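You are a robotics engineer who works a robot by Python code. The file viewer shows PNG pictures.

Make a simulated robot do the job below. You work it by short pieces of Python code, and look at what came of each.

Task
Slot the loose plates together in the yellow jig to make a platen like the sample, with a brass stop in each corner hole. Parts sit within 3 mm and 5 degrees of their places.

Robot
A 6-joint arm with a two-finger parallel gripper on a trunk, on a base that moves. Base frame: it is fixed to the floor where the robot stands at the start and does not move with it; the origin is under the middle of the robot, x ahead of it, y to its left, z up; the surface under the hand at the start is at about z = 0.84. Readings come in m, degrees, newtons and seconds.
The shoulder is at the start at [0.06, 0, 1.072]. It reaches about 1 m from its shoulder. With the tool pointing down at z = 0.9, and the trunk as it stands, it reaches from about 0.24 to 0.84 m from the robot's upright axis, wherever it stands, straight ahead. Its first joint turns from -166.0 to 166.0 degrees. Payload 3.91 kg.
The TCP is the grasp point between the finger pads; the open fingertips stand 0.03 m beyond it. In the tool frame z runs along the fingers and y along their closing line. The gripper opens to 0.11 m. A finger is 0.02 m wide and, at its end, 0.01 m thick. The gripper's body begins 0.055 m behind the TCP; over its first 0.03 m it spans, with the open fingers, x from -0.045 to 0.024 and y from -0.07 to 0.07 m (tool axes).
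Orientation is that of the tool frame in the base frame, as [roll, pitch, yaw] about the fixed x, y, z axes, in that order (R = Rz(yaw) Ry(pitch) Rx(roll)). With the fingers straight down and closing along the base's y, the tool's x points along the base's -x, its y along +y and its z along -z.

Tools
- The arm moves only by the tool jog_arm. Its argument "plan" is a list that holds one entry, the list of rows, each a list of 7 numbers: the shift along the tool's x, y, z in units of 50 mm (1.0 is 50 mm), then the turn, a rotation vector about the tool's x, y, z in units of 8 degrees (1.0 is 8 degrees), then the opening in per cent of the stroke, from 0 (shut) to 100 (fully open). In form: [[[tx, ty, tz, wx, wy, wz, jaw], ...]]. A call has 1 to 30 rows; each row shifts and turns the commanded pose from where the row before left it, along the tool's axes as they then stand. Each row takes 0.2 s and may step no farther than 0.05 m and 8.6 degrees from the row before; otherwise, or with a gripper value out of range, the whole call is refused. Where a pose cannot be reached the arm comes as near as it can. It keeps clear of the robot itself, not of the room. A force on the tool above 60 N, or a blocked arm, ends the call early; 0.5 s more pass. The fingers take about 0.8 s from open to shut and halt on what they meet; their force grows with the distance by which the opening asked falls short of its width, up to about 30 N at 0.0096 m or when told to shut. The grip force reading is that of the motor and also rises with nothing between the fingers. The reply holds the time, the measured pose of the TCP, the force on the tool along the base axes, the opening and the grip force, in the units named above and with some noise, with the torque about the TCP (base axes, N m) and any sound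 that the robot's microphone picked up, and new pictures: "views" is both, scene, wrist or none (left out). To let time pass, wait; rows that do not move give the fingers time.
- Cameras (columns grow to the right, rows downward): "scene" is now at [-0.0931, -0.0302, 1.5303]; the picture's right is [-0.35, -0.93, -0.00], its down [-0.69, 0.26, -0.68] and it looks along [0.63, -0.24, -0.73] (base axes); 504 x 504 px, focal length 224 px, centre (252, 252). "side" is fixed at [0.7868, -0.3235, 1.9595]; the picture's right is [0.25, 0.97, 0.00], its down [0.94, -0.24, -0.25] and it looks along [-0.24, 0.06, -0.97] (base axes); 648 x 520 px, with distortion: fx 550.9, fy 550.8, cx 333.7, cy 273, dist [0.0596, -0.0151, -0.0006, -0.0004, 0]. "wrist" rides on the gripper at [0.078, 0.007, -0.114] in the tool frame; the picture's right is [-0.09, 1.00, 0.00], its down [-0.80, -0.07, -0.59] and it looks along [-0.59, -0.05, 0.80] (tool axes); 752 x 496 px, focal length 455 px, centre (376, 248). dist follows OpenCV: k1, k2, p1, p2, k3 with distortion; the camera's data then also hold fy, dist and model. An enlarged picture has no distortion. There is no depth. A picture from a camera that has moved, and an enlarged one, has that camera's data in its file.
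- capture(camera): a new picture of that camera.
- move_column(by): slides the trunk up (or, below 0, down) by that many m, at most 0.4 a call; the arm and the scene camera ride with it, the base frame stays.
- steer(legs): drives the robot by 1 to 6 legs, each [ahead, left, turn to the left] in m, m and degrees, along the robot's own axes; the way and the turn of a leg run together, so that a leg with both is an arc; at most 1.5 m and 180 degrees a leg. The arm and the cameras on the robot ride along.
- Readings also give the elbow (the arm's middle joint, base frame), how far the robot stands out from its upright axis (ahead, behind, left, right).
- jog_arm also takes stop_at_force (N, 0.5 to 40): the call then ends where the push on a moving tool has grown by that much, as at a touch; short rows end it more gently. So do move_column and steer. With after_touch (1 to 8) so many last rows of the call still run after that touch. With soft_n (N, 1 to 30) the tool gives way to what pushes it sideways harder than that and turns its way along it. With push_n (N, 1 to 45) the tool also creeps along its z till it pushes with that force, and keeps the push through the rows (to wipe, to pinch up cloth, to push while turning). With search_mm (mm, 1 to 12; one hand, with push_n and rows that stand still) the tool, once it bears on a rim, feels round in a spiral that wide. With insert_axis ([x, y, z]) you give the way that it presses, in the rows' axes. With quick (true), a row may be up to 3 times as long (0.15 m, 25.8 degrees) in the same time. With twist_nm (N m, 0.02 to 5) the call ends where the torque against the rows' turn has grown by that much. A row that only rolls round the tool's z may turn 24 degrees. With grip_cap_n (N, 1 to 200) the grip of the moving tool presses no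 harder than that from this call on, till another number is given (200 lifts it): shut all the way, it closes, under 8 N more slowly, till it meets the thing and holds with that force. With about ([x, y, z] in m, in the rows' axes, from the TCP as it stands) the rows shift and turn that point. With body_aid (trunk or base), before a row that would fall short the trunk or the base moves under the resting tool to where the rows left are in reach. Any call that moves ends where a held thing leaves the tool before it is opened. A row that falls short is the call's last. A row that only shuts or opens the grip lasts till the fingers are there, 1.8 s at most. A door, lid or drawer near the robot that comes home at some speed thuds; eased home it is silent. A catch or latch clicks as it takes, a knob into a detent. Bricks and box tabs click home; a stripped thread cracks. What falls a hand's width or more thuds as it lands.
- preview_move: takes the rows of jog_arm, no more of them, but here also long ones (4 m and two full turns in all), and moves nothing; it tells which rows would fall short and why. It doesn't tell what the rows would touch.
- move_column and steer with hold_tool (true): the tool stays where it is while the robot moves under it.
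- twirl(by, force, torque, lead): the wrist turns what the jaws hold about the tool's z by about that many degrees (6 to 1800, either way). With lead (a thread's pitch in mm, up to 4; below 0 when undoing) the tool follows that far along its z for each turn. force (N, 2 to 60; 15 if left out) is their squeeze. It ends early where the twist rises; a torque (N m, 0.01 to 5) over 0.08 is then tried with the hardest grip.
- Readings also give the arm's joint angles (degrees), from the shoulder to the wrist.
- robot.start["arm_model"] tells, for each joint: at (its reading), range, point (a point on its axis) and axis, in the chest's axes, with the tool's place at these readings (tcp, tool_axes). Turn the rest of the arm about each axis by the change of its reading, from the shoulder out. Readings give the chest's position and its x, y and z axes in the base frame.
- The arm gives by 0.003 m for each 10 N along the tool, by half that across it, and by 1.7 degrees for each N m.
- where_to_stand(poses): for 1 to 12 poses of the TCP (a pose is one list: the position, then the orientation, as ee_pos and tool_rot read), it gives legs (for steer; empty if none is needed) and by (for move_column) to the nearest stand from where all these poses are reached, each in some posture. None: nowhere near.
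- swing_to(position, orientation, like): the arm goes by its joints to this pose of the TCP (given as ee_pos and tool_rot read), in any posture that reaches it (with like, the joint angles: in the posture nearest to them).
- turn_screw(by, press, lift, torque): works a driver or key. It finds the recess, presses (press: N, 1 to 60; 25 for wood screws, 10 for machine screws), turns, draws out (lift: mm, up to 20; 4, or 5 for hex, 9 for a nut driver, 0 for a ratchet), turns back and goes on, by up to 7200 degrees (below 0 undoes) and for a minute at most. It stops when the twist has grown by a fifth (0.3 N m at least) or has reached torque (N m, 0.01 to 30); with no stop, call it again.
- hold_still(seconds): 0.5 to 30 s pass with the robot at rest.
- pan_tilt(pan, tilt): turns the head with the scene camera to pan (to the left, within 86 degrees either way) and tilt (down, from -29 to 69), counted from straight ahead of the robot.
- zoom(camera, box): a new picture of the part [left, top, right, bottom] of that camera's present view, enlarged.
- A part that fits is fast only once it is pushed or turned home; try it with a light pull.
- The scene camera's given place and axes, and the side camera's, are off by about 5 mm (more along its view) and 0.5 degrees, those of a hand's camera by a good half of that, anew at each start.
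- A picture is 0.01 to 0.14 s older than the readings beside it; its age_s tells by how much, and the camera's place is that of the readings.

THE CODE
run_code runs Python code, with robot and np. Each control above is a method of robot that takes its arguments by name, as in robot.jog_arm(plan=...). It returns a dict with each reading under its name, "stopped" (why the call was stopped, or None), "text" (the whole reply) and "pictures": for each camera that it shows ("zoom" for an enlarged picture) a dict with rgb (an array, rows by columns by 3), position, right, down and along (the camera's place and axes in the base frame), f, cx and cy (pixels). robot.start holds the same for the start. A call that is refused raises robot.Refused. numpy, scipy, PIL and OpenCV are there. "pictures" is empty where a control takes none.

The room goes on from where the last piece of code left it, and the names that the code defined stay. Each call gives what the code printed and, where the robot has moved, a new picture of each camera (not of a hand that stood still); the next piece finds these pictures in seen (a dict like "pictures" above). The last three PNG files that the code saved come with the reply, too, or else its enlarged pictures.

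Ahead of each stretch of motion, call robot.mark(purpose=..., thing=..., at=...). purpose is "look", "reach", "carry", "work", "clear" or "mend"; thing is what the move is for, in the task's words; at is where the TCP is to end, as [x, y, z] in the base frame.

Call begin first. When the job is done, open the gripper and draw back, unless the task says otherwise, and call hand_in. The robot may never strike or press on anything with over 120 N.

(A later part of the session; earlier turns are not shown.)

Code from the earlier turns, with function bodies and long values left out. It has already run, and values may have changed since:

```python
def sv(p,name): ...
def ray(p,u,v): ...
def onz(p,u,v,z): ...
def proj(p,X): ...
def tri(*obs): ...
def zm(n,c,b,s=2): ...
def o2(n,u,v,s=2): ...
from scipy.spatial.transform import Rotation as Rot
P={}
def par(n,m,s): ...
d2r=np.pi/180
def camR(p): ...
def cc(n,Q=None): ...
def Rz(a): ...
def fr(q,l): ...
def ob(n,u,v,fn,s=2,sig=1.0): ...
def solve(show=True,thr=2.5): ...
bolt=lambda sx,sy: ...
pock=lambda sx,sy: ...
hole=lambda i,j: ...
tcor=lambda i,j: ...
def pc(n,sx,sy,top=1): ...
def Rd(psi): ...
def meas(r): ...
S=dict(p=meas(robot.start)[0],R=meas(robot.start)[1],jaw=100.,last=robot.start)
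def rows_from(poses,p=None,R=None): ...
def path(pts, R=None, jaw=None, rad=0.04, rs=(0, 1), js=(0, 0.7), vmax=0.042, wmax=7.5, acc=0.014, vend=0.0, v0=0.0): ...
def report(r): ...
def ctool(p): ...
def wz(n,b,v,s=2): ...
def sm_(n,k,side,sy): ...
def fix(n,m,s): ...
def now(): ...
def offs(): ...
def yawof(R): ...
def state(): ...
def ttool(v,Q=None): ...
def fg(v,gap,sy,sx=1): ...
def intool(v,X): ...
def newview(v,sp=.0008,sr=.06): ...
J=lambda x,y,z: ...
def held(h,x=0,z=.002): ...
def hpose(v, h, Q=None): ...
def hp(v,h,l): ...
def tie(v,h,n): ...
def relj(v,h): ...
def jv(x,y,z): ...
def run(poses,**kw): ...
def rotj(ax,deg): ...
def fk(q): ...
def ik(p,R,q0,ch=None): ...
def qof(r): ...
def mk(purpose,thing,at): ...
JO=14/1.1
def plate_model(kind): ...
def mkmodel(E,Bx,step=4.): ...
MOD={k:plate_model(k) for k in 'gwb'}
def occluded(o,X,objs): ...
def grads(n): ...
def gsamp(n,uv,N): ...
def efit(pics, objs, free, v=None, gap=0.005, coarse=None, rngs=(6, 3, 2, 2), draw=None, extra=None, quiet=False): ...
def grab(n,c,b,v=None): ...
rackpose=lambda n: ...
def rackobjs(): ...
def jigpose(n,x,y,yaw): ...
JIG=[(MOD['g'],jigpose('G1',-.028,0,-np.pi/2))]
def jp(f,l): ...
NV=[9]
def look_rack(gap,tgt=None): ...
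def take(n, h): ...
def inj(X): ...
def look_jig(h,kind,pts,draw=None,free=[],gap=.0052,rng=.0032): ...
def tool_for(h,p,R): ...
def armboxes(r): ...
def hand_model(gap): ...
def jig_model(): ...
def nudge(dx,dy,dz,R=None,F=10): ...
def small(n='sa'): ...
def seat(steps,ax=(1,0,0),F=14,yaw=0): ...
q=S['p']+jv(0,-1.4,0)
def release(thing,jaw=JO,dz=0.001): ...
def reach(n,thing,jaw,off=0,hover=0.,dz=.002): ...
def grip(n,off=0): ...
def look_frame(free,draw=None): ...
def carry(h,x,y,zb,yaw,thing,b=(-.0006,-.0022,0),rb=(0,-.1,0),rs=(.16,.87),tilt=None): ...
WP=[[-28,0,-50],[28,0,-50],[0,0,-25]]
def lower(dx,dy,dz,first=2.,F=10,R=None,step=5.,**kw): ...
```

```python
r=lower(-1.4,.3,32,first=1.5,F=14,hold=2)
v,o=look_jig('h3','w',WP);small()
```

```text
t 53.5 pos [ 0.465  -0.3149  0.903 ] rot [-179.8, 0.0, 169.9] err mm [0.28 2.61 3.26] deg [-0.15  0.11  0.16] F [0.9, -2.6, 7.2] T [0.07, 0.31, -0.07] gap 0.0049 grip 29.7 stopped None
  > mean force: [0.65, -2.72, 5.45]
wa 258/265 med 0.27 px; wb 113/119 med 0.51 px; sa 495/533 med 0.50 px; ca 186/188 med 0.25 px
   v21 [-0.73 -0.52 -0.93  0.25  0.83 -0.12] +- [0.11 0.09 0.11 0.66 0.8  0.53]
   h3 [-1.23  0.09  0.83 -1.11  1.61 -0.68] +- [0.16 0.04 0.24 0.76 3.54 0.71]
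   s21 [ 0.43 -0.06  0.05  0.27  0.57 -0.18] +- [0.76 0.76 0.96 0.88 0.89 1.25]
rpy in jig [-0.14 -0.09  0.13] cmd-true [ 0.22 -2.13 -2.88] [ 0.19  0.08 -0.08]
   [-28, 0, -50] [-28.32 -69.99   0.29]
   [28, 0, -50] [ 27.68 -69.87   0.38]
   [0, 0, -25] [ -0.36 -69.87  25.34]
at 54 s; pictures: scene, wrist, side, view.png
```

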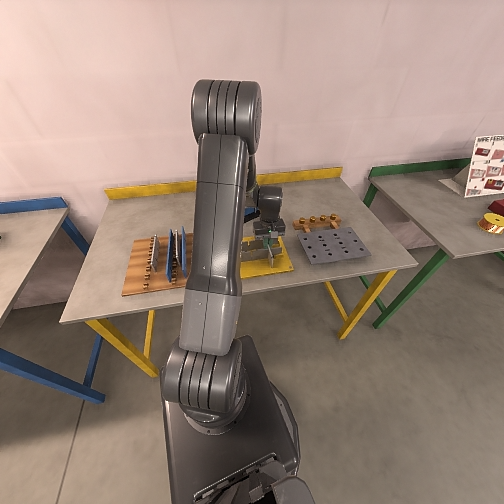

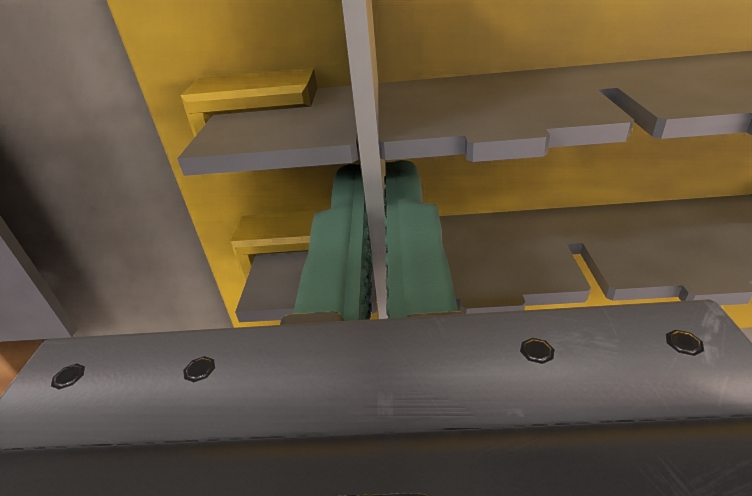

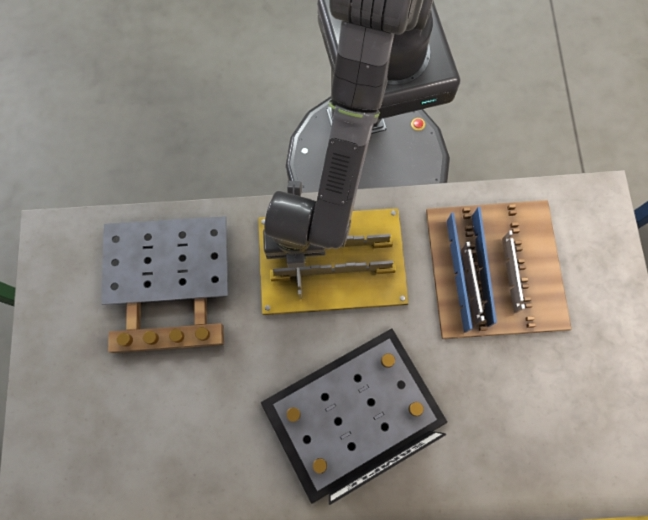

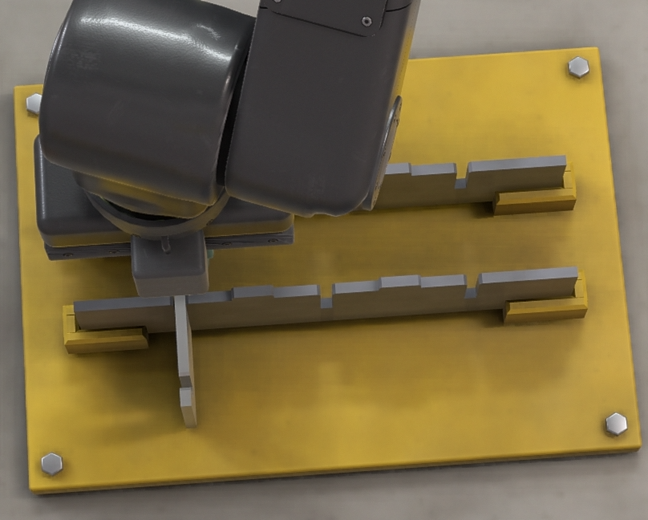

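```python
def reach(n,thing,jaw,off=0,hover=0.,dz=.002):
    g=fr(P[n],[off,0,P['ptop'][0]+dz]);mk('reach',thing,g);b=np.array([0.0002,-.0022,0])
    R=Rot.from_rotvec(np.array([.12,-.1,0])*d2r).as_matrix()@Rd(P[n][2])
    return run(path([S['p']+[0,0,.075],g+b+[0,0,.08],g+b+[0,0,hover]],R,jaw=jaw,rad=[.035,.03],rs=(.1,.8),js=(.1,.6),acc=.012))
release('first white plate',20/1.1,.002)
JIG.append((MOD['w'],jigpose('W1',0,-.07,0)))
r=reach('w2','second white plate',20/1.1)
r=grip('w2');v=take('w2','h4')
look_frame(['G1','G2','W1'])
assert .004<r['finger_gap']<.006
def spine(): return (P['G1'][1]+P['G2'][1])*500,-(P['G1'][0]+P['G2'][0])*500
sx,sy=spine();print(sx,sy)
r=carry('h4',sx,sy,54,0,'second white plate',b=(.0001,-.0016,0.0003),rb=(.12,.07,0))
v,o=look_jig('h4','w',WP);small()
```

```text
t 54.5 pos [ 0.4647 -0.3139  0.9014] rot [-179.9, 0.0, 169.9] err mm [-0.02  3.61 -0.34] deg [-0.06  0.09  0.16] F [1.2, -0.6, 0.6] T [0.0, 0.01, -0.01] gap 0.0196 grip 0.1 stopped None
t 59.1 pos [0.602  0.1002 0.8992] rot [180.0, 0.1, 169.7] err mm [ 0.26  2.94 -2.1 ] deg [-0.14  0.   -0.23] F [0.8, -0.3, -0.5] T [0.0, -0.03, 0.01] gap 0.0196 grip 0.0 stopped None
wa 171/173 med 0.25 px; wb 41/41 med 0.26 px
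   v22 [ 0.37 -0.2  -0.11  0.05  0.46 -0.85] +- [0.1  0.18 0.13 0.99 0.66 0.74]
cmd-true [-0.1  -4.68  1.28] [0.1  0.02 0.15]
plate in tool [-0.148  -2.4952  0.7181]
t 60.0 pos [0.6018 0.0987 0.9002] rot [179.9, -0.1, 169.8] err mm [ 0.5   3.9  -1.09] deg [-0.    0.18 -0.13] F [-0.5, 1.2, 0.1] T [-0.02, -0.07, 0.04] gap 0.0047 grip 30.4 stopped None
wa 145/148 med 0.44 px; wb 41/41 med 0.62 px; sa 762/776 med 0.27 px
   v23 [-0.15 -0.65 -0.33  0.32  0.72 -0.2 ] +- [0.19 0.19 0.24 0.97 0.88 0.87]
   h4 [ 0.32 -0.02  1.41 -0.81  2.09 -0.17] +- [0.15 0.04 0.25 0.78 1.02 0.75]
sa 879/911 med 0.26 px; ca 843/855 med 0.25 px
   s24 [ 0.2   0.12  0.27  0.31  0.08 -0.02] +- [0.71 0.71 0.55 0.81 0.82 0.58]
   G1 [-0.35 -0.28  0.01 -2.18 -0.01  0.03] +- [0.05 0.07 0.05 2.4  0.34 0.81]
   G2 [-0.32 -0.25 -0.   -0.59 -0.02  0.03] +- [0.05 0.07 0.05 2.39 0.34 0.8 ]
   W1 [-0.25  0.55 -0.01  2.01  0.01 -0.08] +- [0.11 0.07 0.05 2.52 0.35 0.82]
-0.26192162341404057 0.33797949689323387
t 64.4 pos [ 0.4775 -0.2444  0.9555] rot [179.8, 0.0, 169.6] err mm [-1.27  3.75 -1.67] deg [ 0.14  0.   -0.12] F [-1.1, -1.0, -2.8] T [0.03, -0.01, 0.02] gap 0.0047 grip 30.4 stopped None
wa 589/616 med 0.25 px; wb 180/186 med 0.48 px; sa 705/750 med 0.25 px; ca 546/549 med 0.25 px
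   v25 [-1.34 -0.66 -0.74 -1.72  1.48 -2.35] +- [0.12 0.12 0.07 0.59 0.61 0.33]
   h4 [ 0.14  0.    1.54 -0.92  1.28  0.62] +- [0.15 0.03 0.22 0.71 3.38 0.63]
   s25 [ 0.25 -0.02  0.14  0.05 -0.13  0.05] +- [0.68 0.71 0.76 0.82 0.81 0.94]
rpy in jig [ 0.05  0.03 -0.01] cmd-true [ 0.46 -3.85  1.9 ] [ 0.06  0.01 -0.04]
   [-28, 0, -50] [-28.87   2.56  52.29]
   [28, 0, -50] [27.13  2.55 52.26]
   [0, 0, -25] [-0.86  2.54 77.28]
at 64 s; pictures: scene, wrist, side, view.png
```

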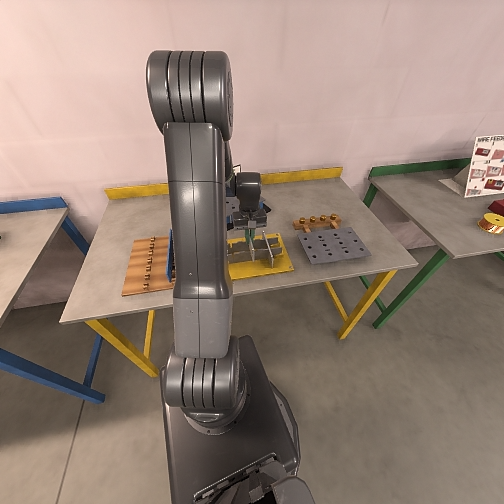

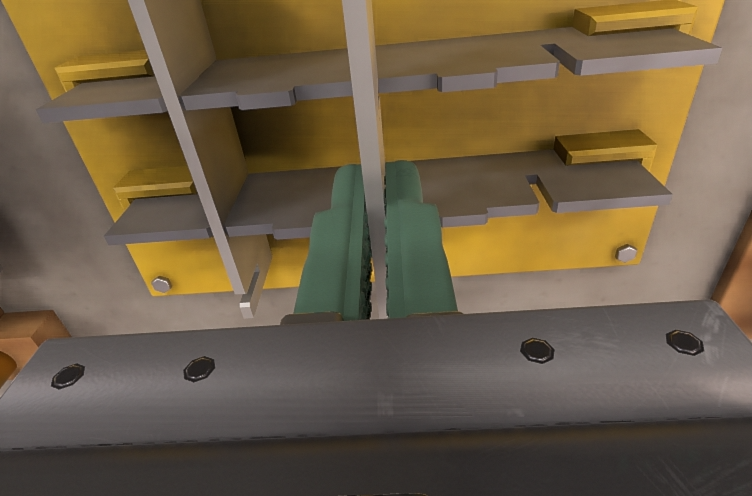

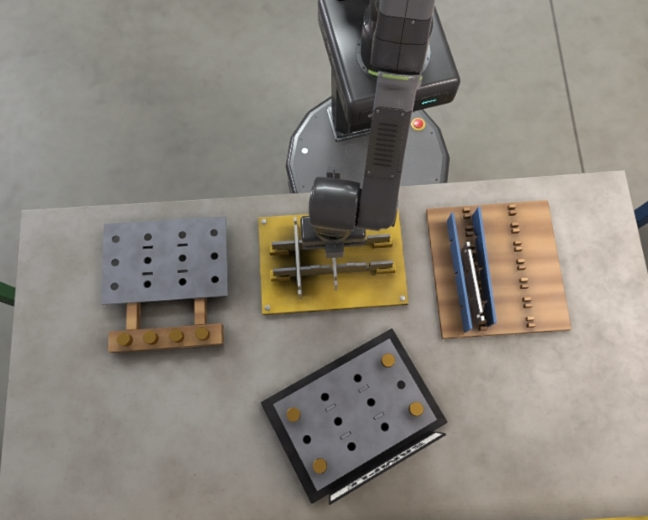

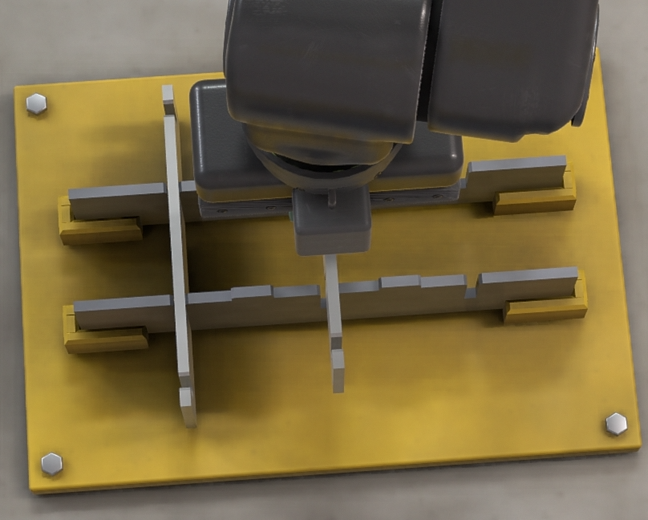

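```python
def insert_rib(h,tx,ty,o,gain=.7):
    c=o[:2].mean(0)
    r=lower(gain*(tx-c[0]),gain*(ty-c[1]),c[2]-29.5,first=max(.5,min(1.5,c[2]-52)))
    v,o=look_jig(h,'w',WP);c=o[:2].mean(0)
    if r['stopped'] or c[2]>32: return r,o
    r=lower(.9*(tx-c[0]),.9*(ty-c[1]),c[2]+2.5,first=1.5,F=14,hold=2)
    v,o=look_jig(h,'w',WP);return r,o
r,o=insert_rib('h4',sx,sy,o);small()
```

```text
t 66.3 pos [ 0.4782 -0.2481  0.9335] rot [179.8, 0.0, 169.6] err mm [-0.71  1.66 -0.89] deg [ 0.14  0.   -0.12] F [-0.5, 0.7, -3.4] T [0.02, 0.01, -0.03] gap 0.0047 grip 30.2 stopped None
wa 525/556 med 0.26 px; wb 167/175 med 0.49 px; sa 665/695 med 0.25 px; ca 472/477 med 0.25 px
   v26 [-1.23 -0.29 -2.22 -1.7   0.71 -2.16] +- [0.12 0.11 0.06 0.58 0.65 0.35]
   h4 [ 0.14  0.01  1.55 -0.97  1.46  0.76] +- [0.14 0.03 0.22 0.7  3.31 0.64]
   s26 [ 0.29 -0.04  0.41  0.13  0.01  0.13] +- [0.7  0.72 0.8  0.83 0.83 0.99]
rpy in jig [ 0.13 -0.05  0.01] cmd-true [ 1.12 -2.06  0.  ] [ 0.    0.11 -0.07]
   [-28, 0, -50] [-28.7   -0.8   31.36]
   [28, 0, -50] [27.3  -0.79 31.41]
   [0, 0, -25] [-0.72 -0.86 56.39]
t 68.4 pos [ 0.4789 -0.2477  0.9032] rot [179.9, -0.1, 169.8] err mm [-0.59  1.12  2.7 ] deg [0.06 0.12 0.08] F [-0.8, 1.8, 6.4] T [0.03, 0.23, -0.03] gap 0.0047 grip 30.4 stopped None
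  > mean force: [-0.45, 1.25, 6.29]
wa 307/318 med 0.28 px; wb 116/120 med 0.53 px; sa 665/694 med 0.25 px; ca 403/406 med 0.25 px
   v27 [ 0.69 -0.51 -0.65 -1.33  0.27  0.01] +- [0.1  0.09 0.07 0.65 0.68 0.47]
   h4 [ 0.1   0.01  1.53 -0.89  1.86  0.51] +- [0.15 0.04 0.23 0.78 3.58 0.68]
   s27 [ 0.16 -0.07  0.25  0.15  0.05  0.05] +- [0.73 0.73 0.8  0.85 0.86 1.02]
rpy in jig [0.07 0.01 0.04] cmd-true [ 0.75 -2.39 -2.65] [ 0.06  0.06 -0.07]
   [-28, 0, -50] [-28.02   0.53   0.17]
   [28, 0, -50] [27.98  0.56  0.16]
   [0, 0, -25] [-0.01  0.52 25.17]
at 68 s; pictures: scene, wrist, side, view.png
```

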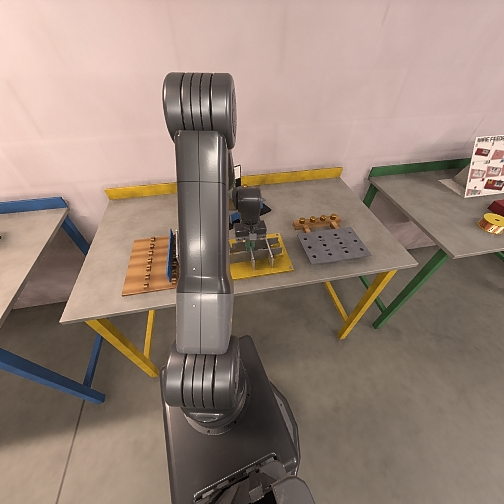

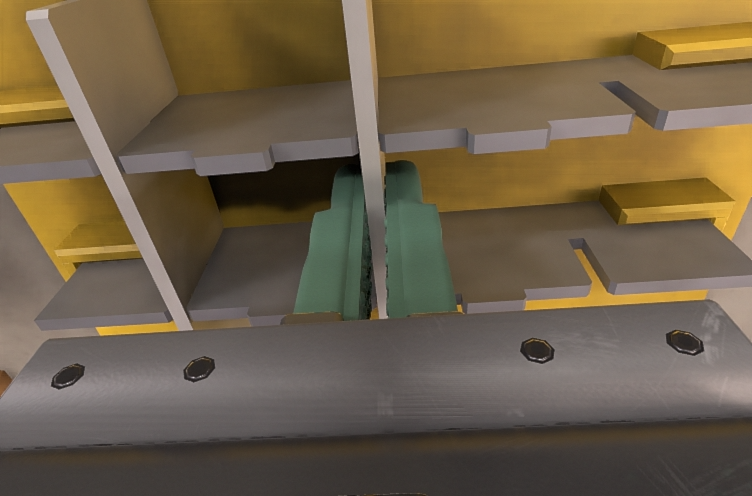

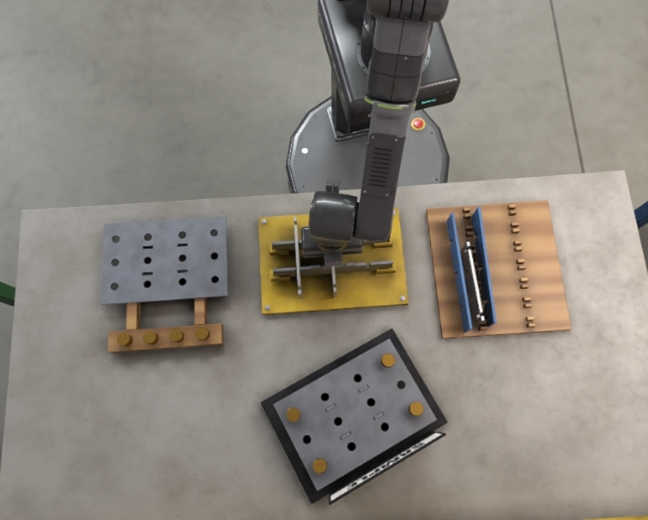

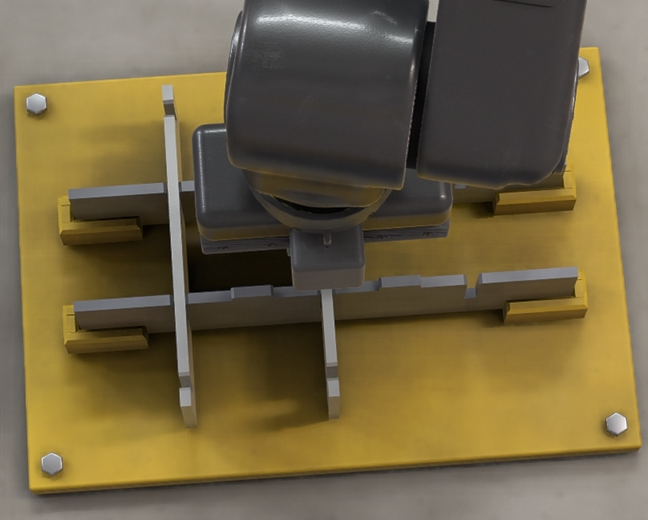

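```python
p,R=ttool('v3');C=cc('c1')
for uv in [(896,632),(853,628),(519,659),(570,645),(836,520)]:
    o_,d=ray(C,(uv[0]+.5)/2-.5,(uv[1]+.5)/2-.5);o_=R.T@(o_-p);d=R.T@d;print(np.round((o_+d*(.0099-o_[0])/d[0])*1e3,1))
release('second white plate',JO,.002)
JIG.append((MOD['w'],jigpose('W2',0,0,0)))
def reach(n,thing,jaw,off=0,hover=0.,dz=.002):
    g=fr(P[n],[off,0,P['ptop'][0]+dz]);mk('reach',thing,g);b=np.array([0.0002,-.0030,0])
    R=Rot.from_rotvec(np.array([.12,-.05,0])*d2r).as_matrix()@Rd(P[n][2])
    return run(path([S['p']+[0,0,.075],g+b+[0,0,.08],g+b+[0,0,hover]],R,jaw=jaw,rad=[.035,.03],rs=(.1,.8),js=(.1,.6),acc=.012))
r=reach('w1','third white plate',JO,hover=.032,dz=.007)
v=look_rack(.014);e=intool(v,fr(P['w1'],[0,0,P['ptop'][0]]));print('plate in tool',e*1e3);small('wa')
```

```text
[ 9.9 17.1  0.7]
[ 9.9 13.3  1.9]
[  9.9 -17.1   0.9]
[  9.9 -12.6   2.7]
[ 9.9 13.3 23.7]
t 69.3 pos [ 0.4792 -0.247   0.9015] rot [179.9, -0.1, 169.8] err mm [-0.29  1.82 -1.  ] deg [0.06 0.12 0.08] F [0.1, 0.0, -0.2] T [-0.02, 0.02, 0.0] gap 0.0142 grip 0.0 stopped None
t 73.1 pos [0.6034 0.0131 0.9392] rot [179.8, -0.1, 172.5] err mm [-0.43  2.9   0.9 ] deg [ 0.09  0.12 -0.03] F [1.0, -0.8, -0.1] T [0.03, 0.01, 0.0] gap 0.0142 grip 0.0 stopped None
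wa 199/204 med 0.50 px; wb 159/161 med 0.50 px
   v28 [-0.42 -1.35 -0.9   0.52 -0.06 -0.53] +- [0.12 0.21 0.16 1.   0.61 0.72]
cmd-true [-0.45 -2.57 -1.53] [-0.05 -0.08  0.02]
plate in tool [ 0.6614  0.2259 40.534 ]
at 73 s; pictures: scene, wrist, side, view.png
```

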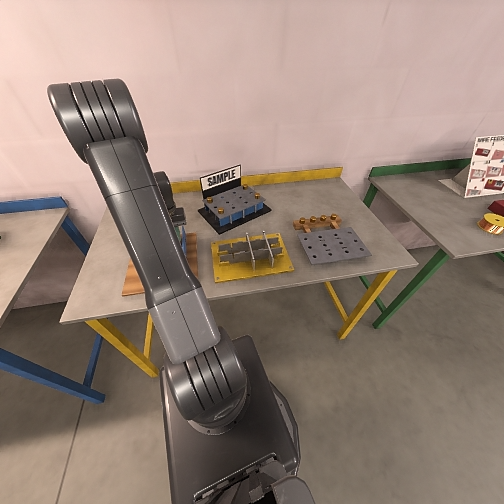

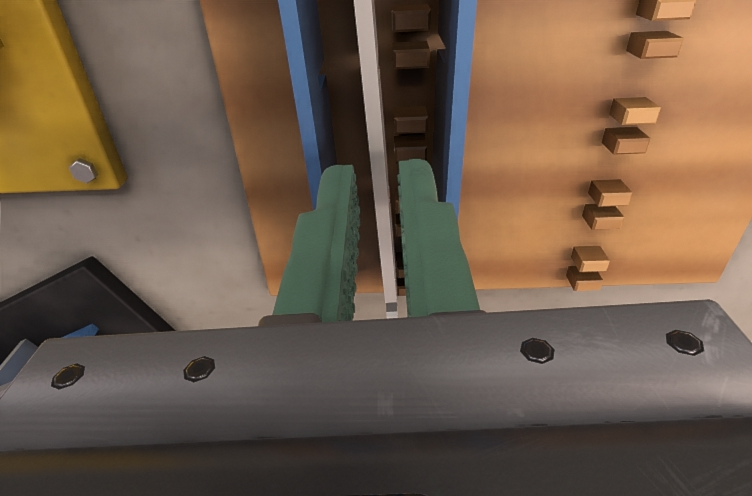

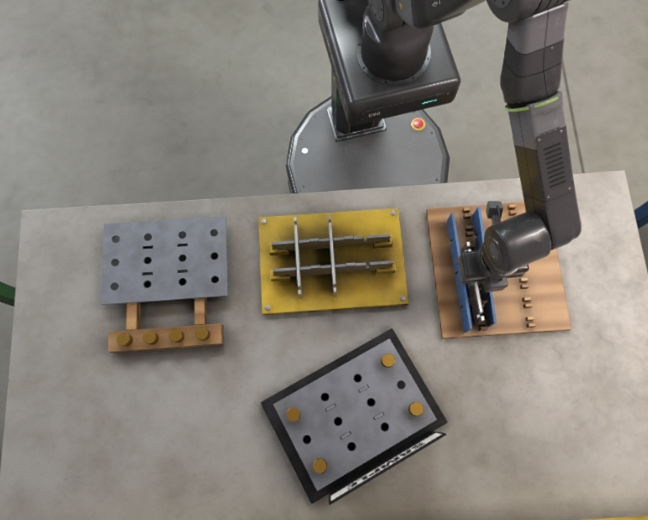

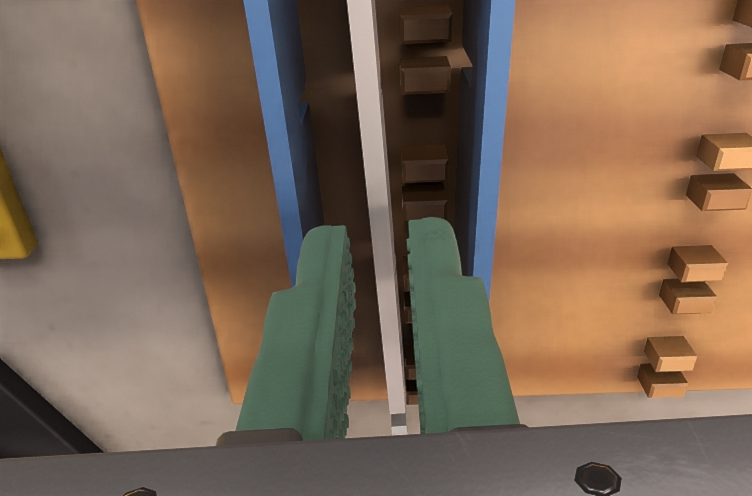

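```python
r=lower(0,.9,33,first=4,F=3)
assert not r['stopped']
r=grip('w1');v=take('w1','h5')
look_frame(['G1','G2','W1','W2'])
assert .004<r['finger_gap']<.006
sx,sy=spine();print(sx,sy)
r=carry('h5',sx,sy+70,54.5,0,'third white plate',b=(.0006,-.0021,0.0003),rb=(.08,.07,0))
v,o=look_jig('h5','w',WP);small()
```

```text
t 74.9 pos [0.6039 0.0123 0.9031] rot [179.8, -0.2, 172.5] err mm [-0.09  1.22 -2.2 ] deg [ 0.1   0.22 -0.03] F [0.3, -0.8, -1.2] T [0.0, 0.03, 0.0] gap 0.0142 grip 0.0 stopped None
wa 171/177 med 0.50 px; wb 133/134 med 0.50 px
   v29 [-0.35  0.63 -2.34  0.08  0.75 -0.75] +- [0.09 0.17 0.12 1.   0.6  0.71]
cmd-true [ 0.62 -2.11  0.26] [-0.02 -0.26  0.03]
plate in tool [-0.2744  0.0276  5.7395]
t 75.6 pos [0.6038 0.0127 0.9036] rot [179.9, -0.2, 172.4] err mm [-0.19  1.62 -1.7 ] deg [ 0.01  0.24 -0.13] F [-0.1, -0.4, -0.1] T [-0.04, 0.05, 0.02] gap 0.0046 grip 30.2 stopped None
  > mean force: [-0.13, -0.78, 0.38]
wa 154/156 med 0.48 px; wb 130/134 med 0.55 px; sa 312/326 med 0.50 px
   v30 [-0.02  0.5  -1.64 -0.05  0.59 -0.25] +- [0.1  0.17 0.11 0.99 0.68 0.75]
   h5 [-0.01  0.03  5.54  0.69 -3.79  0.38] +- [0.12 0.04 0.14 0.77 1.04 0.76]
sa 1042/1083 med 0.25 px; ca 965/984 med 0.25 px
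   s31 [0.15 0.18 0.54 0.38 0.14 0.1 ] +- [0.69 0.69 0.54 0.79 0.8  0.57]
   G1 [-0.36 -0.25  0.01 -1.63 -0.01  0.08] +- [0.06 0.07 0.05 2.45 0.34 0.82]
   G2 [-0.35 -0.23  0.   -0.39  0.   -0.08] +- [0.06 0.07 0.05 2.47 0.34 0.8 ]
   W1 [-0.25  0.56 -0.01  1.78  0.01 -0.33] +- [0.11 0.07 0.05 2.54 0.35 0.82]
   W2 [ 0.02  0.46 -0.    3.17  0.02 -0.6 ] +- [0.11 0.08 0.05 2.83 0.35 0.88]
-0.24212999619504375 0.3549473366575473
t 79.1 pos [ 0.4912 -0.1745  0.9628] rot [179.9, -0.3, 169.6] err mm [-0.26  5.26  1.01] deg [-0.01  0.   -0.16] F [0.2, 0.7, -2.6] T [0.0, -0.03, -0.02] gap 0.0046 grip 30.1 stopped None
wa 512/528 med 0.25 px; wb 216/219 med 0.26 px; sa 951/999 med 0.25 px; ca 846/857 med 0.25 px
   v32 [ 0.03 -0.45 -1.29 -0.67  0.77 -1.62] +- [0.13 0.13 0.08 0.59 0.6  0.39]
   h5 [-0.18  0.04  5.46  1.23 -0.16  0.98] +- [0.13 0.03 0.22 0.73 3.14 0.64]
   s32 [ 0.26  0.35  0.26  0.47 -0.01 -0.07] +- [0.64 0.67 0.59 0.78 0.75 0.7 ]
rpy in jig [-0.02  0.17 -0.02] cmd-true [ 0.36 -4.91 -0.53] [ 0.08  0.11 -0.02]
   [-28, 0, -50] [-28.49  73.17  55.5 ]
   [28, 0, -50] [27.51 73.16 55.33]
   [0, 0, -25] [-0.41 73.17 80.41]
at 79 s; pictures: scene, wrist, side, view.png
```

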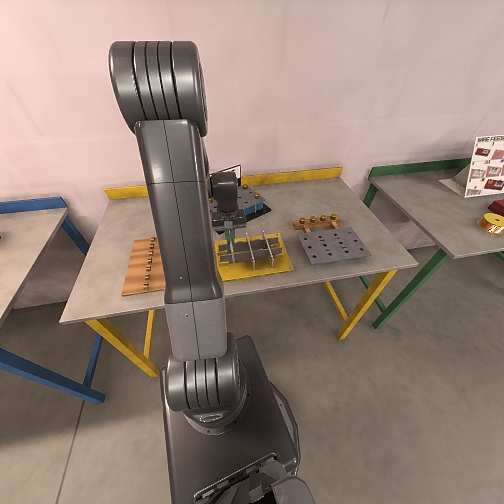

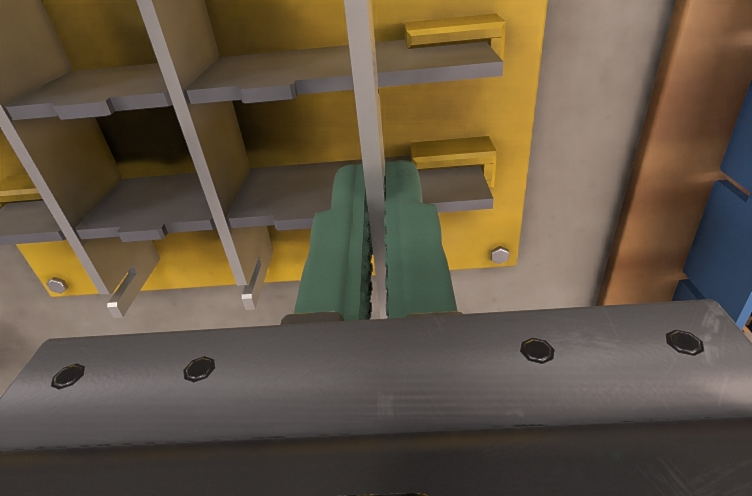

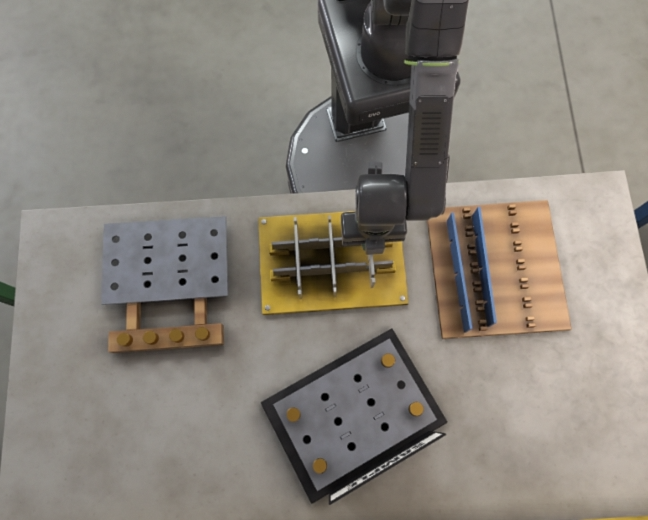

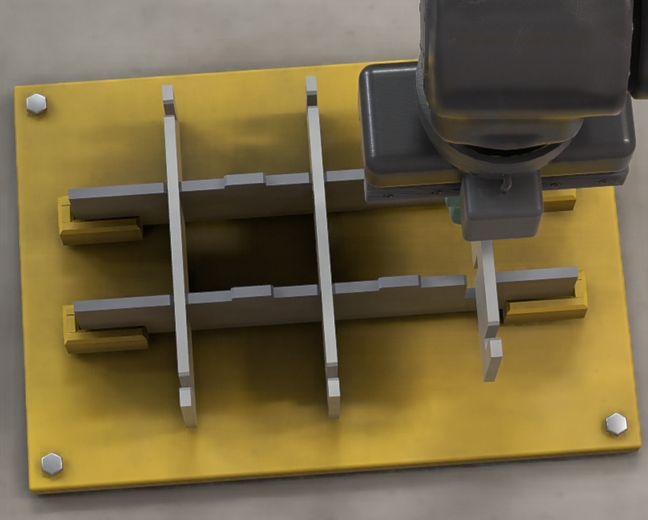

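```python
r,o=insert_rib('h5',sx,sy+70,o,gain=.15);small()
```

```text
t 80.7 pos [ 0.4905 -0.1774  0.9368] rot [179.9, -0.2, 169.6] err mm [-0.92  2.78  0.92] deg [-0.02 -0.1  -0.16] F [-0.3, 0.0, -1.8] T [0.0, -0.07, 0.01] gap 0.0046 grip 29.6 stopped None
wa 406/421 med 0.26 px; wb 185/188 med 0.50 px; sa 949/995 med 0.25 px; ca 835/847 med 0.25 px
   v33 [-0.37 -0.93 -1.3  -1.82  1.02 -2.15] +- [0.13 0.12 0.08 0.61 0.68 0.44]
   h5 [-0.08  0.04  5.55  1.25 -2.22  0.81] +- [0.13 0.03 0.22 0.72 3.21 0.65]
   s33 [ 0.12  0.17  0.07  0.45  0.08 -0.07] +- [0.66 0.68 0.59 0.79 0.77 0.73]
rpy in jig [-0.01 -0.01 -0.03] cmd-true [ 0.89 -3.72 -1.66] [0.08 0.17 0.  ]
   [-28, 0, -50] [-28.69  71.49  30.53]
   [28, 0, -50] [27.31 71.46 30.53]
   [0, 0, -25] [-0.69 71.48 55.53]
t 82.9 pos [ 0.4909 -0.1778  0.9076] rot [179.9, -0.2, 169.6] err mm [-0.74  3.44  4.75] deg [-0.02 -0.1  -0.16] F [0.2, -0.2, 7.2] T [0.02, -0.2, 0.01] gap 0.0046 grip 30.2 stopped None
  > mean force: [0.37, -0.11, 6.76]
wa 277/282 med 0.26 px; wb 142/144 med 0.48 px; sa 891/945 med 0.27 px; ca 779/786 med 0.25 px
   v34 [ 0.38 -1.19 -1.08 -1.43  0.24 -0.67] +- [0.11 0.09 0.08 0.6  0.7  0.5 ]
   h5 [-0.16  0.04  5.52  0.72 -1.65  0.94] +- [0.16 0.04 0.23 0.85 3.66 0.69]
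   s34 [ 0.27  0.19  0.46  0.34 -0.06 -0.07] +- [0.69 0.69 0.6  0.81 0.81 0.76]
rpy in jig [-0.01  0.   -0.02] cmd-true [ 0.64 -3.79 -4.09] [ 0.11  0.19 -0.01]
   [-28, 0, -50] [-27.98  70.59  -0.04]
   [28, 0, -50] [28.02 70.57 -0.04]
   [0, 0, -25] [ 0.02 70.58 24.96]
at 83 s; pictures: scene, wrist, side, view.png
```

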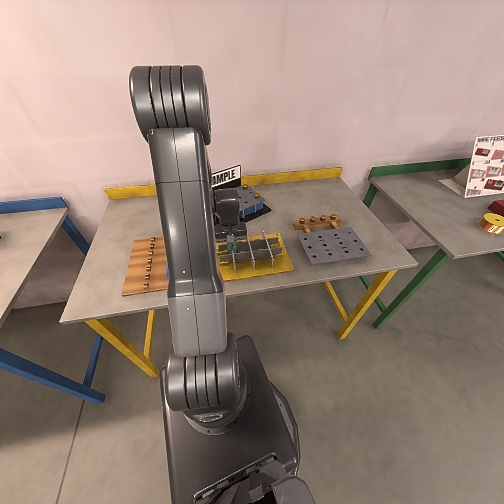

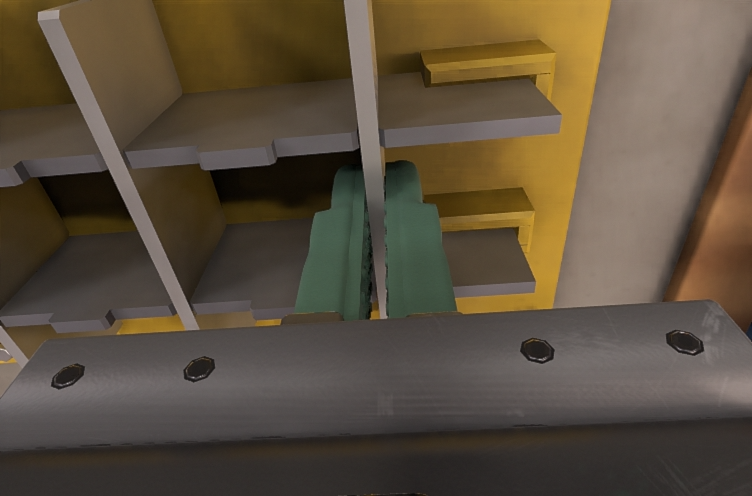

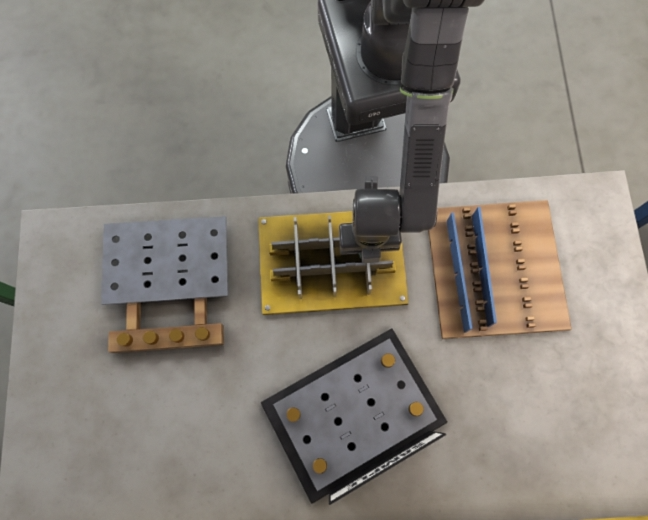

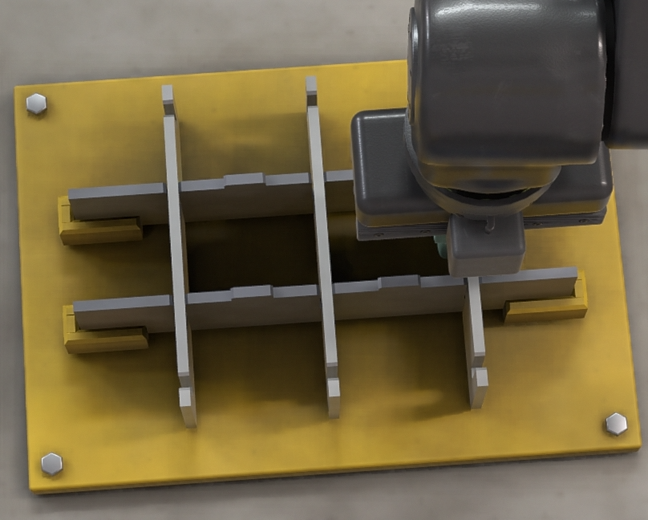

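```python
release('third white plate',20/1.1,.003)
JIG.append((MOD['w'],jigpose('W3',0,.07,0)))
r=reach('b2','first blue plate',20/1.1,off=-.0175,dz=-.002)
r=grip('b2',-.0175);v=take('b2','h6')
look_frame(['G1','G2','W1','W2','W3'])
assert .004<r['finger_gap']<.006
wx,wy=np.mean([P[k][:2] for k in ('W1','W2','W3')],0)*1e3;print(wx,wy)
r=carry('h6',wx+68,wy,55,-np.pi/2,'first blue plate',b=(.0005,-.003,-0.0003),rb=(-.12,-.18,-.1))
BP=[[70,0,-50],[-70,0,-50],[0,0,-25]]
fix('h6',P['h6'],[.0004,.0001,.0004,.05*d2r,1*d2r,.05*d2r])
v,o=look_jig('h6','b',BP,draw=['sa'])
```

```text
t 83.7 pos [ 0.4907 -0.1776  0.906 ] rot [179.9, -0.2, 169.6] err mm [-0.94  3.64  0.15] deg [-0.02 -0.1  -0.16] F [0.3, -0.4, -0.2] T [0.06, 0.0, -0.03] gap 0.0196 grip 0.1 stopped None
t 87.5 pos [0.5583 0.0478 0.8962] rot [179.7, -0.1, 169.2] err mm [-0.54  1.02 -1.1 ] deg [ 0.19  0.09 -0.1 ] F [0.5, 0.2, -0.3] T [0.01, 0.02, 0.0] gap 0.0196 grip 0.1 stopped None
wa 158/161 med 0.40 px; wb 50/50 med 0.33 px
   v35 [-0.24 -1.48 -0.95  0.52  0.16 -0.52] +- [0.1  0.17 0.13 0.99 0.68 0.71]
cmd-true [ 1.2  -2.18  0.75] [-0.14 -0.01  0.12]
plate in tool [-0.8306  1.0046 -2.7491]
t 88.4 pos [0.5578 0.0482 0.8959] rot [179.7, -0.2, 169.3] err mm [-1.23  0.44 -1.4 ] deg [0.21 0.19 0.  ] F [-1.1, -0.1, 0.2] T [0.0, -0.05, 0.04] gap 0.0049 grip 30.1 stopped None
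wa 133/134 med 0.37 px; wb 46/46 med 0.30 px; sa 337/342 med 0.26 px
   v36 [-0.39 -1.5  -0.67  0.55  0.57 -0.14] +- [0.19 0.19 0.23 0.97 0.88 0.81]
   h6 [-18.73   0.01  -3.3   -0.37  -1.05   0.05] +- [0.13 0.05 0.25 0.69 1.02 0.62]
sa 1195/1245 med 0.25 px; ca 1090/1123 med 0.25 px
   s37 [ 0.33  0.19  0.31  0.34 -0.04 -0.06] +- [0.66 0.67 0.5  0.78 0.77 0.54]
   G1 [-0.39 -0.26  0.01 -1.51 -0.01 -0.01] +- [0.06 0.07 0.05 2.48 0.34 0.83]
   G2 [-0.35 -0.24  0.   -0.68  0.    0.06] +- [0.06 0.07 0.05 2.54 0.34 0.82]
   W1 [-0.24  0.55 -0.    2.39  0.01 -0.15] +- [0.11 0.07 0.05 2.55 0.35 0.82]
   W2 [-0.    0.45 -0.    3.25  0.   -0.78] +- [0.11 0.08 0.05 2.79 0.35 0.86]
   W3 [ 0.05  0.36 -0.   -1.13  0.02 -0.52] +- [0.11 0.07 0.05 2.59 0.35 0.83]
-0.06518351122910519 0.45183869161471124
t 93.4 pos [ 0.5472 -0.2433  0.9535] rot [179.9, 0.1, 79.5] err mm [-2.12 -0.18  0.63] deg [-0.06  0.09 -0.14] F [-0.1, 0.9, -3.4] T [0.09, -0.02, 0.04] gap 0.0049 grip 30.7 stopped None
wa 380/391 med 0.27 px; wb 149/150 med 0.47 px; sa 535/558 med 0.25 px; ca 808/826 med 0.25 px
   v38 [-0.77  0.1   0.59 -1.04  0.19 -0.7 ] +- [0.13 0.16 0.11 0.76 0.64 0.55]
   h6 [-18.9    0.01  -3.36  -0.72   1.58   1.05] +- [0.15 0.04 0.22 0.69 3.31 0.57]
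   s38 [ 0.33  0.25  0.08  0.42 -0.11 -0.11] +- [0.69 0.7  0.64 0.81 0.8  0.75]
rpy in jig [  0.09  -0.21 -90.23] cmd-true [ 1.09 -1.07 -0.02] [ 0.25 -0.17  0.07]
   [70, 0, -50] [ 67.44 -71.89  55.16]
   [-70, 0, -50] [68.   68.11 54.64]
   [0, 0, -25] [67.68 -1.8  79.9 ]
at 93 s; pictures: scene, wrist, side, fit_sa.png
```

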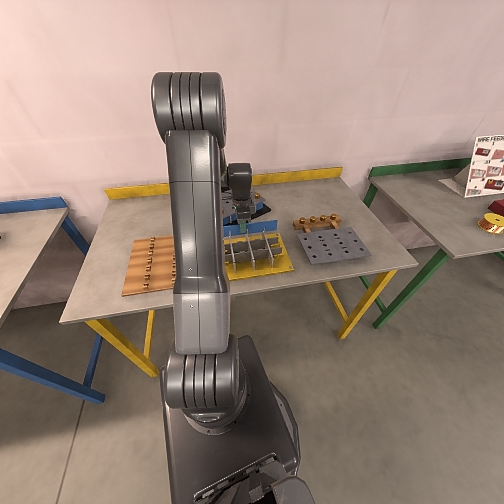

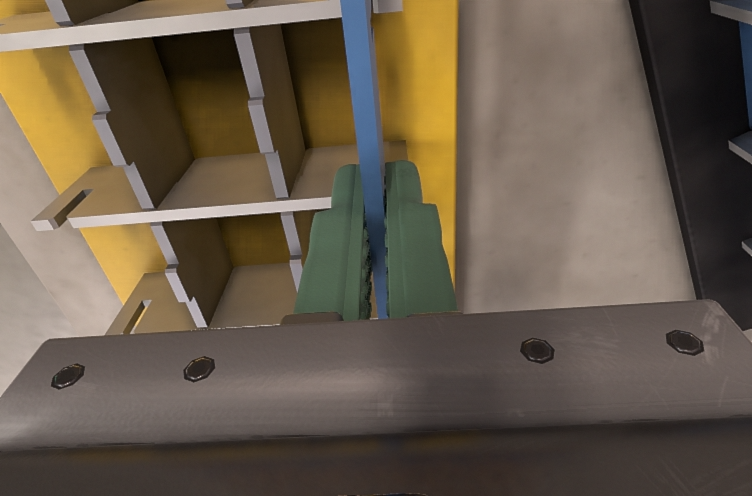

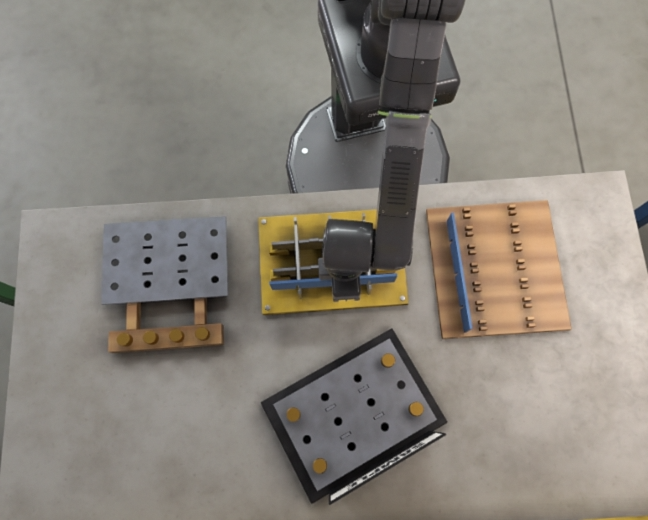

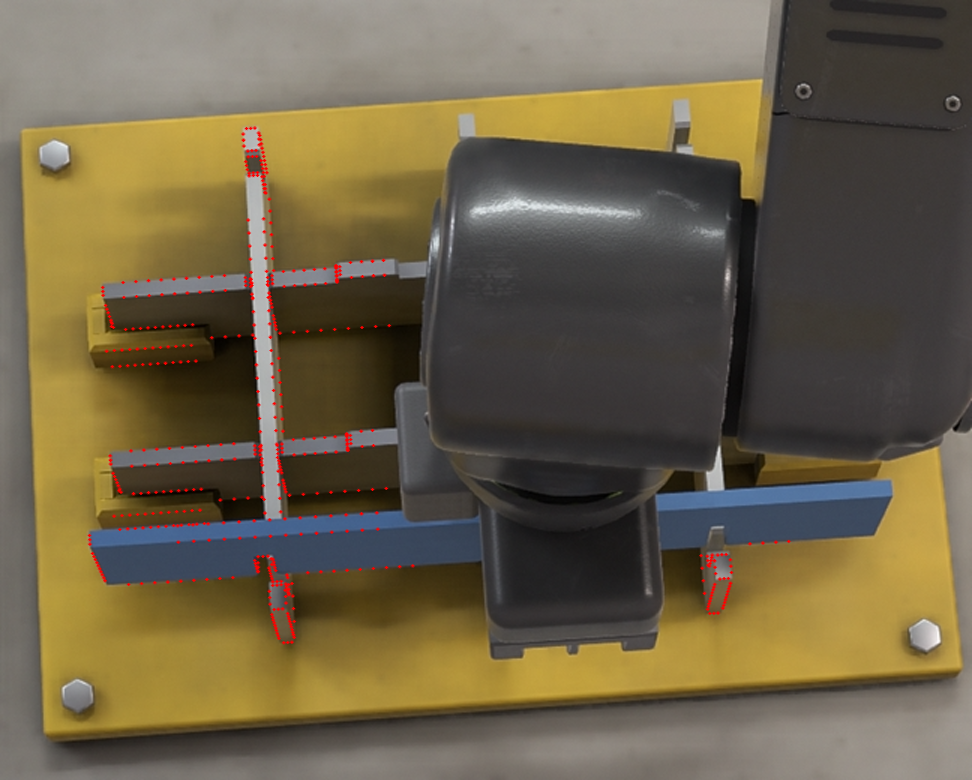

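```python
def insert_blue(h,tx,ty,o,gain=.6):
    c=o[:2].mean(0);yw=np.degrees(((o[1,0]-o[0,0])-(P['W3'][0]-P['W1'][0])*1e3)/140)
    r=lower(gain*(tx-c[0]),gain*(ty-c[1]),c[2]-29.5,first=max(.5,min(1.5,c[2]-52)),R=rotj([0,0,1],yw)@S['R'])
    v,o=look_jig(h,'b',BP);c=o[:2].mean(0)
    if r['stopped'] or c[2]>32 or abs(o[0,2]-o[1,2])>2: return r,o
    r=lower(.9*(tx-c[0]),.9*(ty-c[1]),c[2]+2.5,first=1.5,F=14,hold=2)
    v,o=look_jig(h,'b',BP);return r,o
r,o=insert_blue('h6',wx+68,wy,o);small()
```

```text
t 95.0 pos [ 0.5494 -0.241   0.9273] rot [179.9, 0.1, 79.5] err mm [-0.29  0.76 -0.17] deg [-0.06  0.09 -0.25] F [0.3, 0.2, -5.1] T [0.1, -0.02, -0.02] gap 0.0049 grip 29.8 stopped None
wa 311/318 med 0.48 px; wb 123/124 med 0.46 px; sa 532/555 med 0.25 px; ca 761/771 med 0.25 px
   v39 [-1.54 -0.22 -0.41 -1.   -0.62 -1.49] +- [0.11 0.14 0.1  0.81 0.66 0.59]
   h6 [-18.96   0.03  -3.36  -0.64   0.38   0.81] +- [0.15 0.04 0.24 0.71 3.73 0.58]
   s39 [ 0.3   0.26  0.09  0.43 -0.11 -0.07] +- [0.7  0.7  0.65 0.81 0.81 0.78]
rpy in jig [  0.08  -0.17 -90.22] cmd-true [ 1.16 -1.74 -0.09] [ 0.14 -0.16  0.19]
   [70, 0, -50] [ 67.39 -69.87  29.74]
   [-70, 0, -50] [67.93 70.13 29.32]
   [0, 0, -25] [67.63  0.21 54.53]
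t 97.1 pos [ 0.5494 -0.2408  0.898 ] rot [179.9, 0.0, 79.4] err mm [-0.58  0.72  2.56] deg [ 0.04  0.07 -0.35] F [0.8, 1.3, 4.7] T [0.22, 0.03, -0.03] gap 0.005 grip 29.7 stopped None
  > mean force: [0.08, 1.84, 2.75]
wa 230/238 med 0.46 px; wb 90/92 med 0.43 px; sa 552/582 med 0.25 px; ca 703/715 med 0.25 px
   v40 [-1.07  1.01  0.4  -0.89  0.65 -0.77] +- [0.09 0.11 0.11 0.75 0.65 0.63]
   h6 [-18.71   0.08  -3.58  -0.4    3.53   0.29] +- [0.17 0.05 0.27 0.72 4.65 0.64]
   s40 [-0.03  0.17  0.2   0.4   0.28  0.58] +- [0.7  0.7  0.68 0.81 0.82 0.8 ]
rpy in jig [  0.09   0.08 -90.37] cmd-true [ 1.25 -1.45 -2.4 ] [ 0.08 -0.12  0.36]
   [70, 0, -50] [ 67.43 -69.42  -0.08]
   [-70, 0, -50] [68.33 70.58  0.1 ]
   [0, 0, -25] [67.84  0.55 25.01]
at 97 s; pictures: scene, wrist, side, view.png
```

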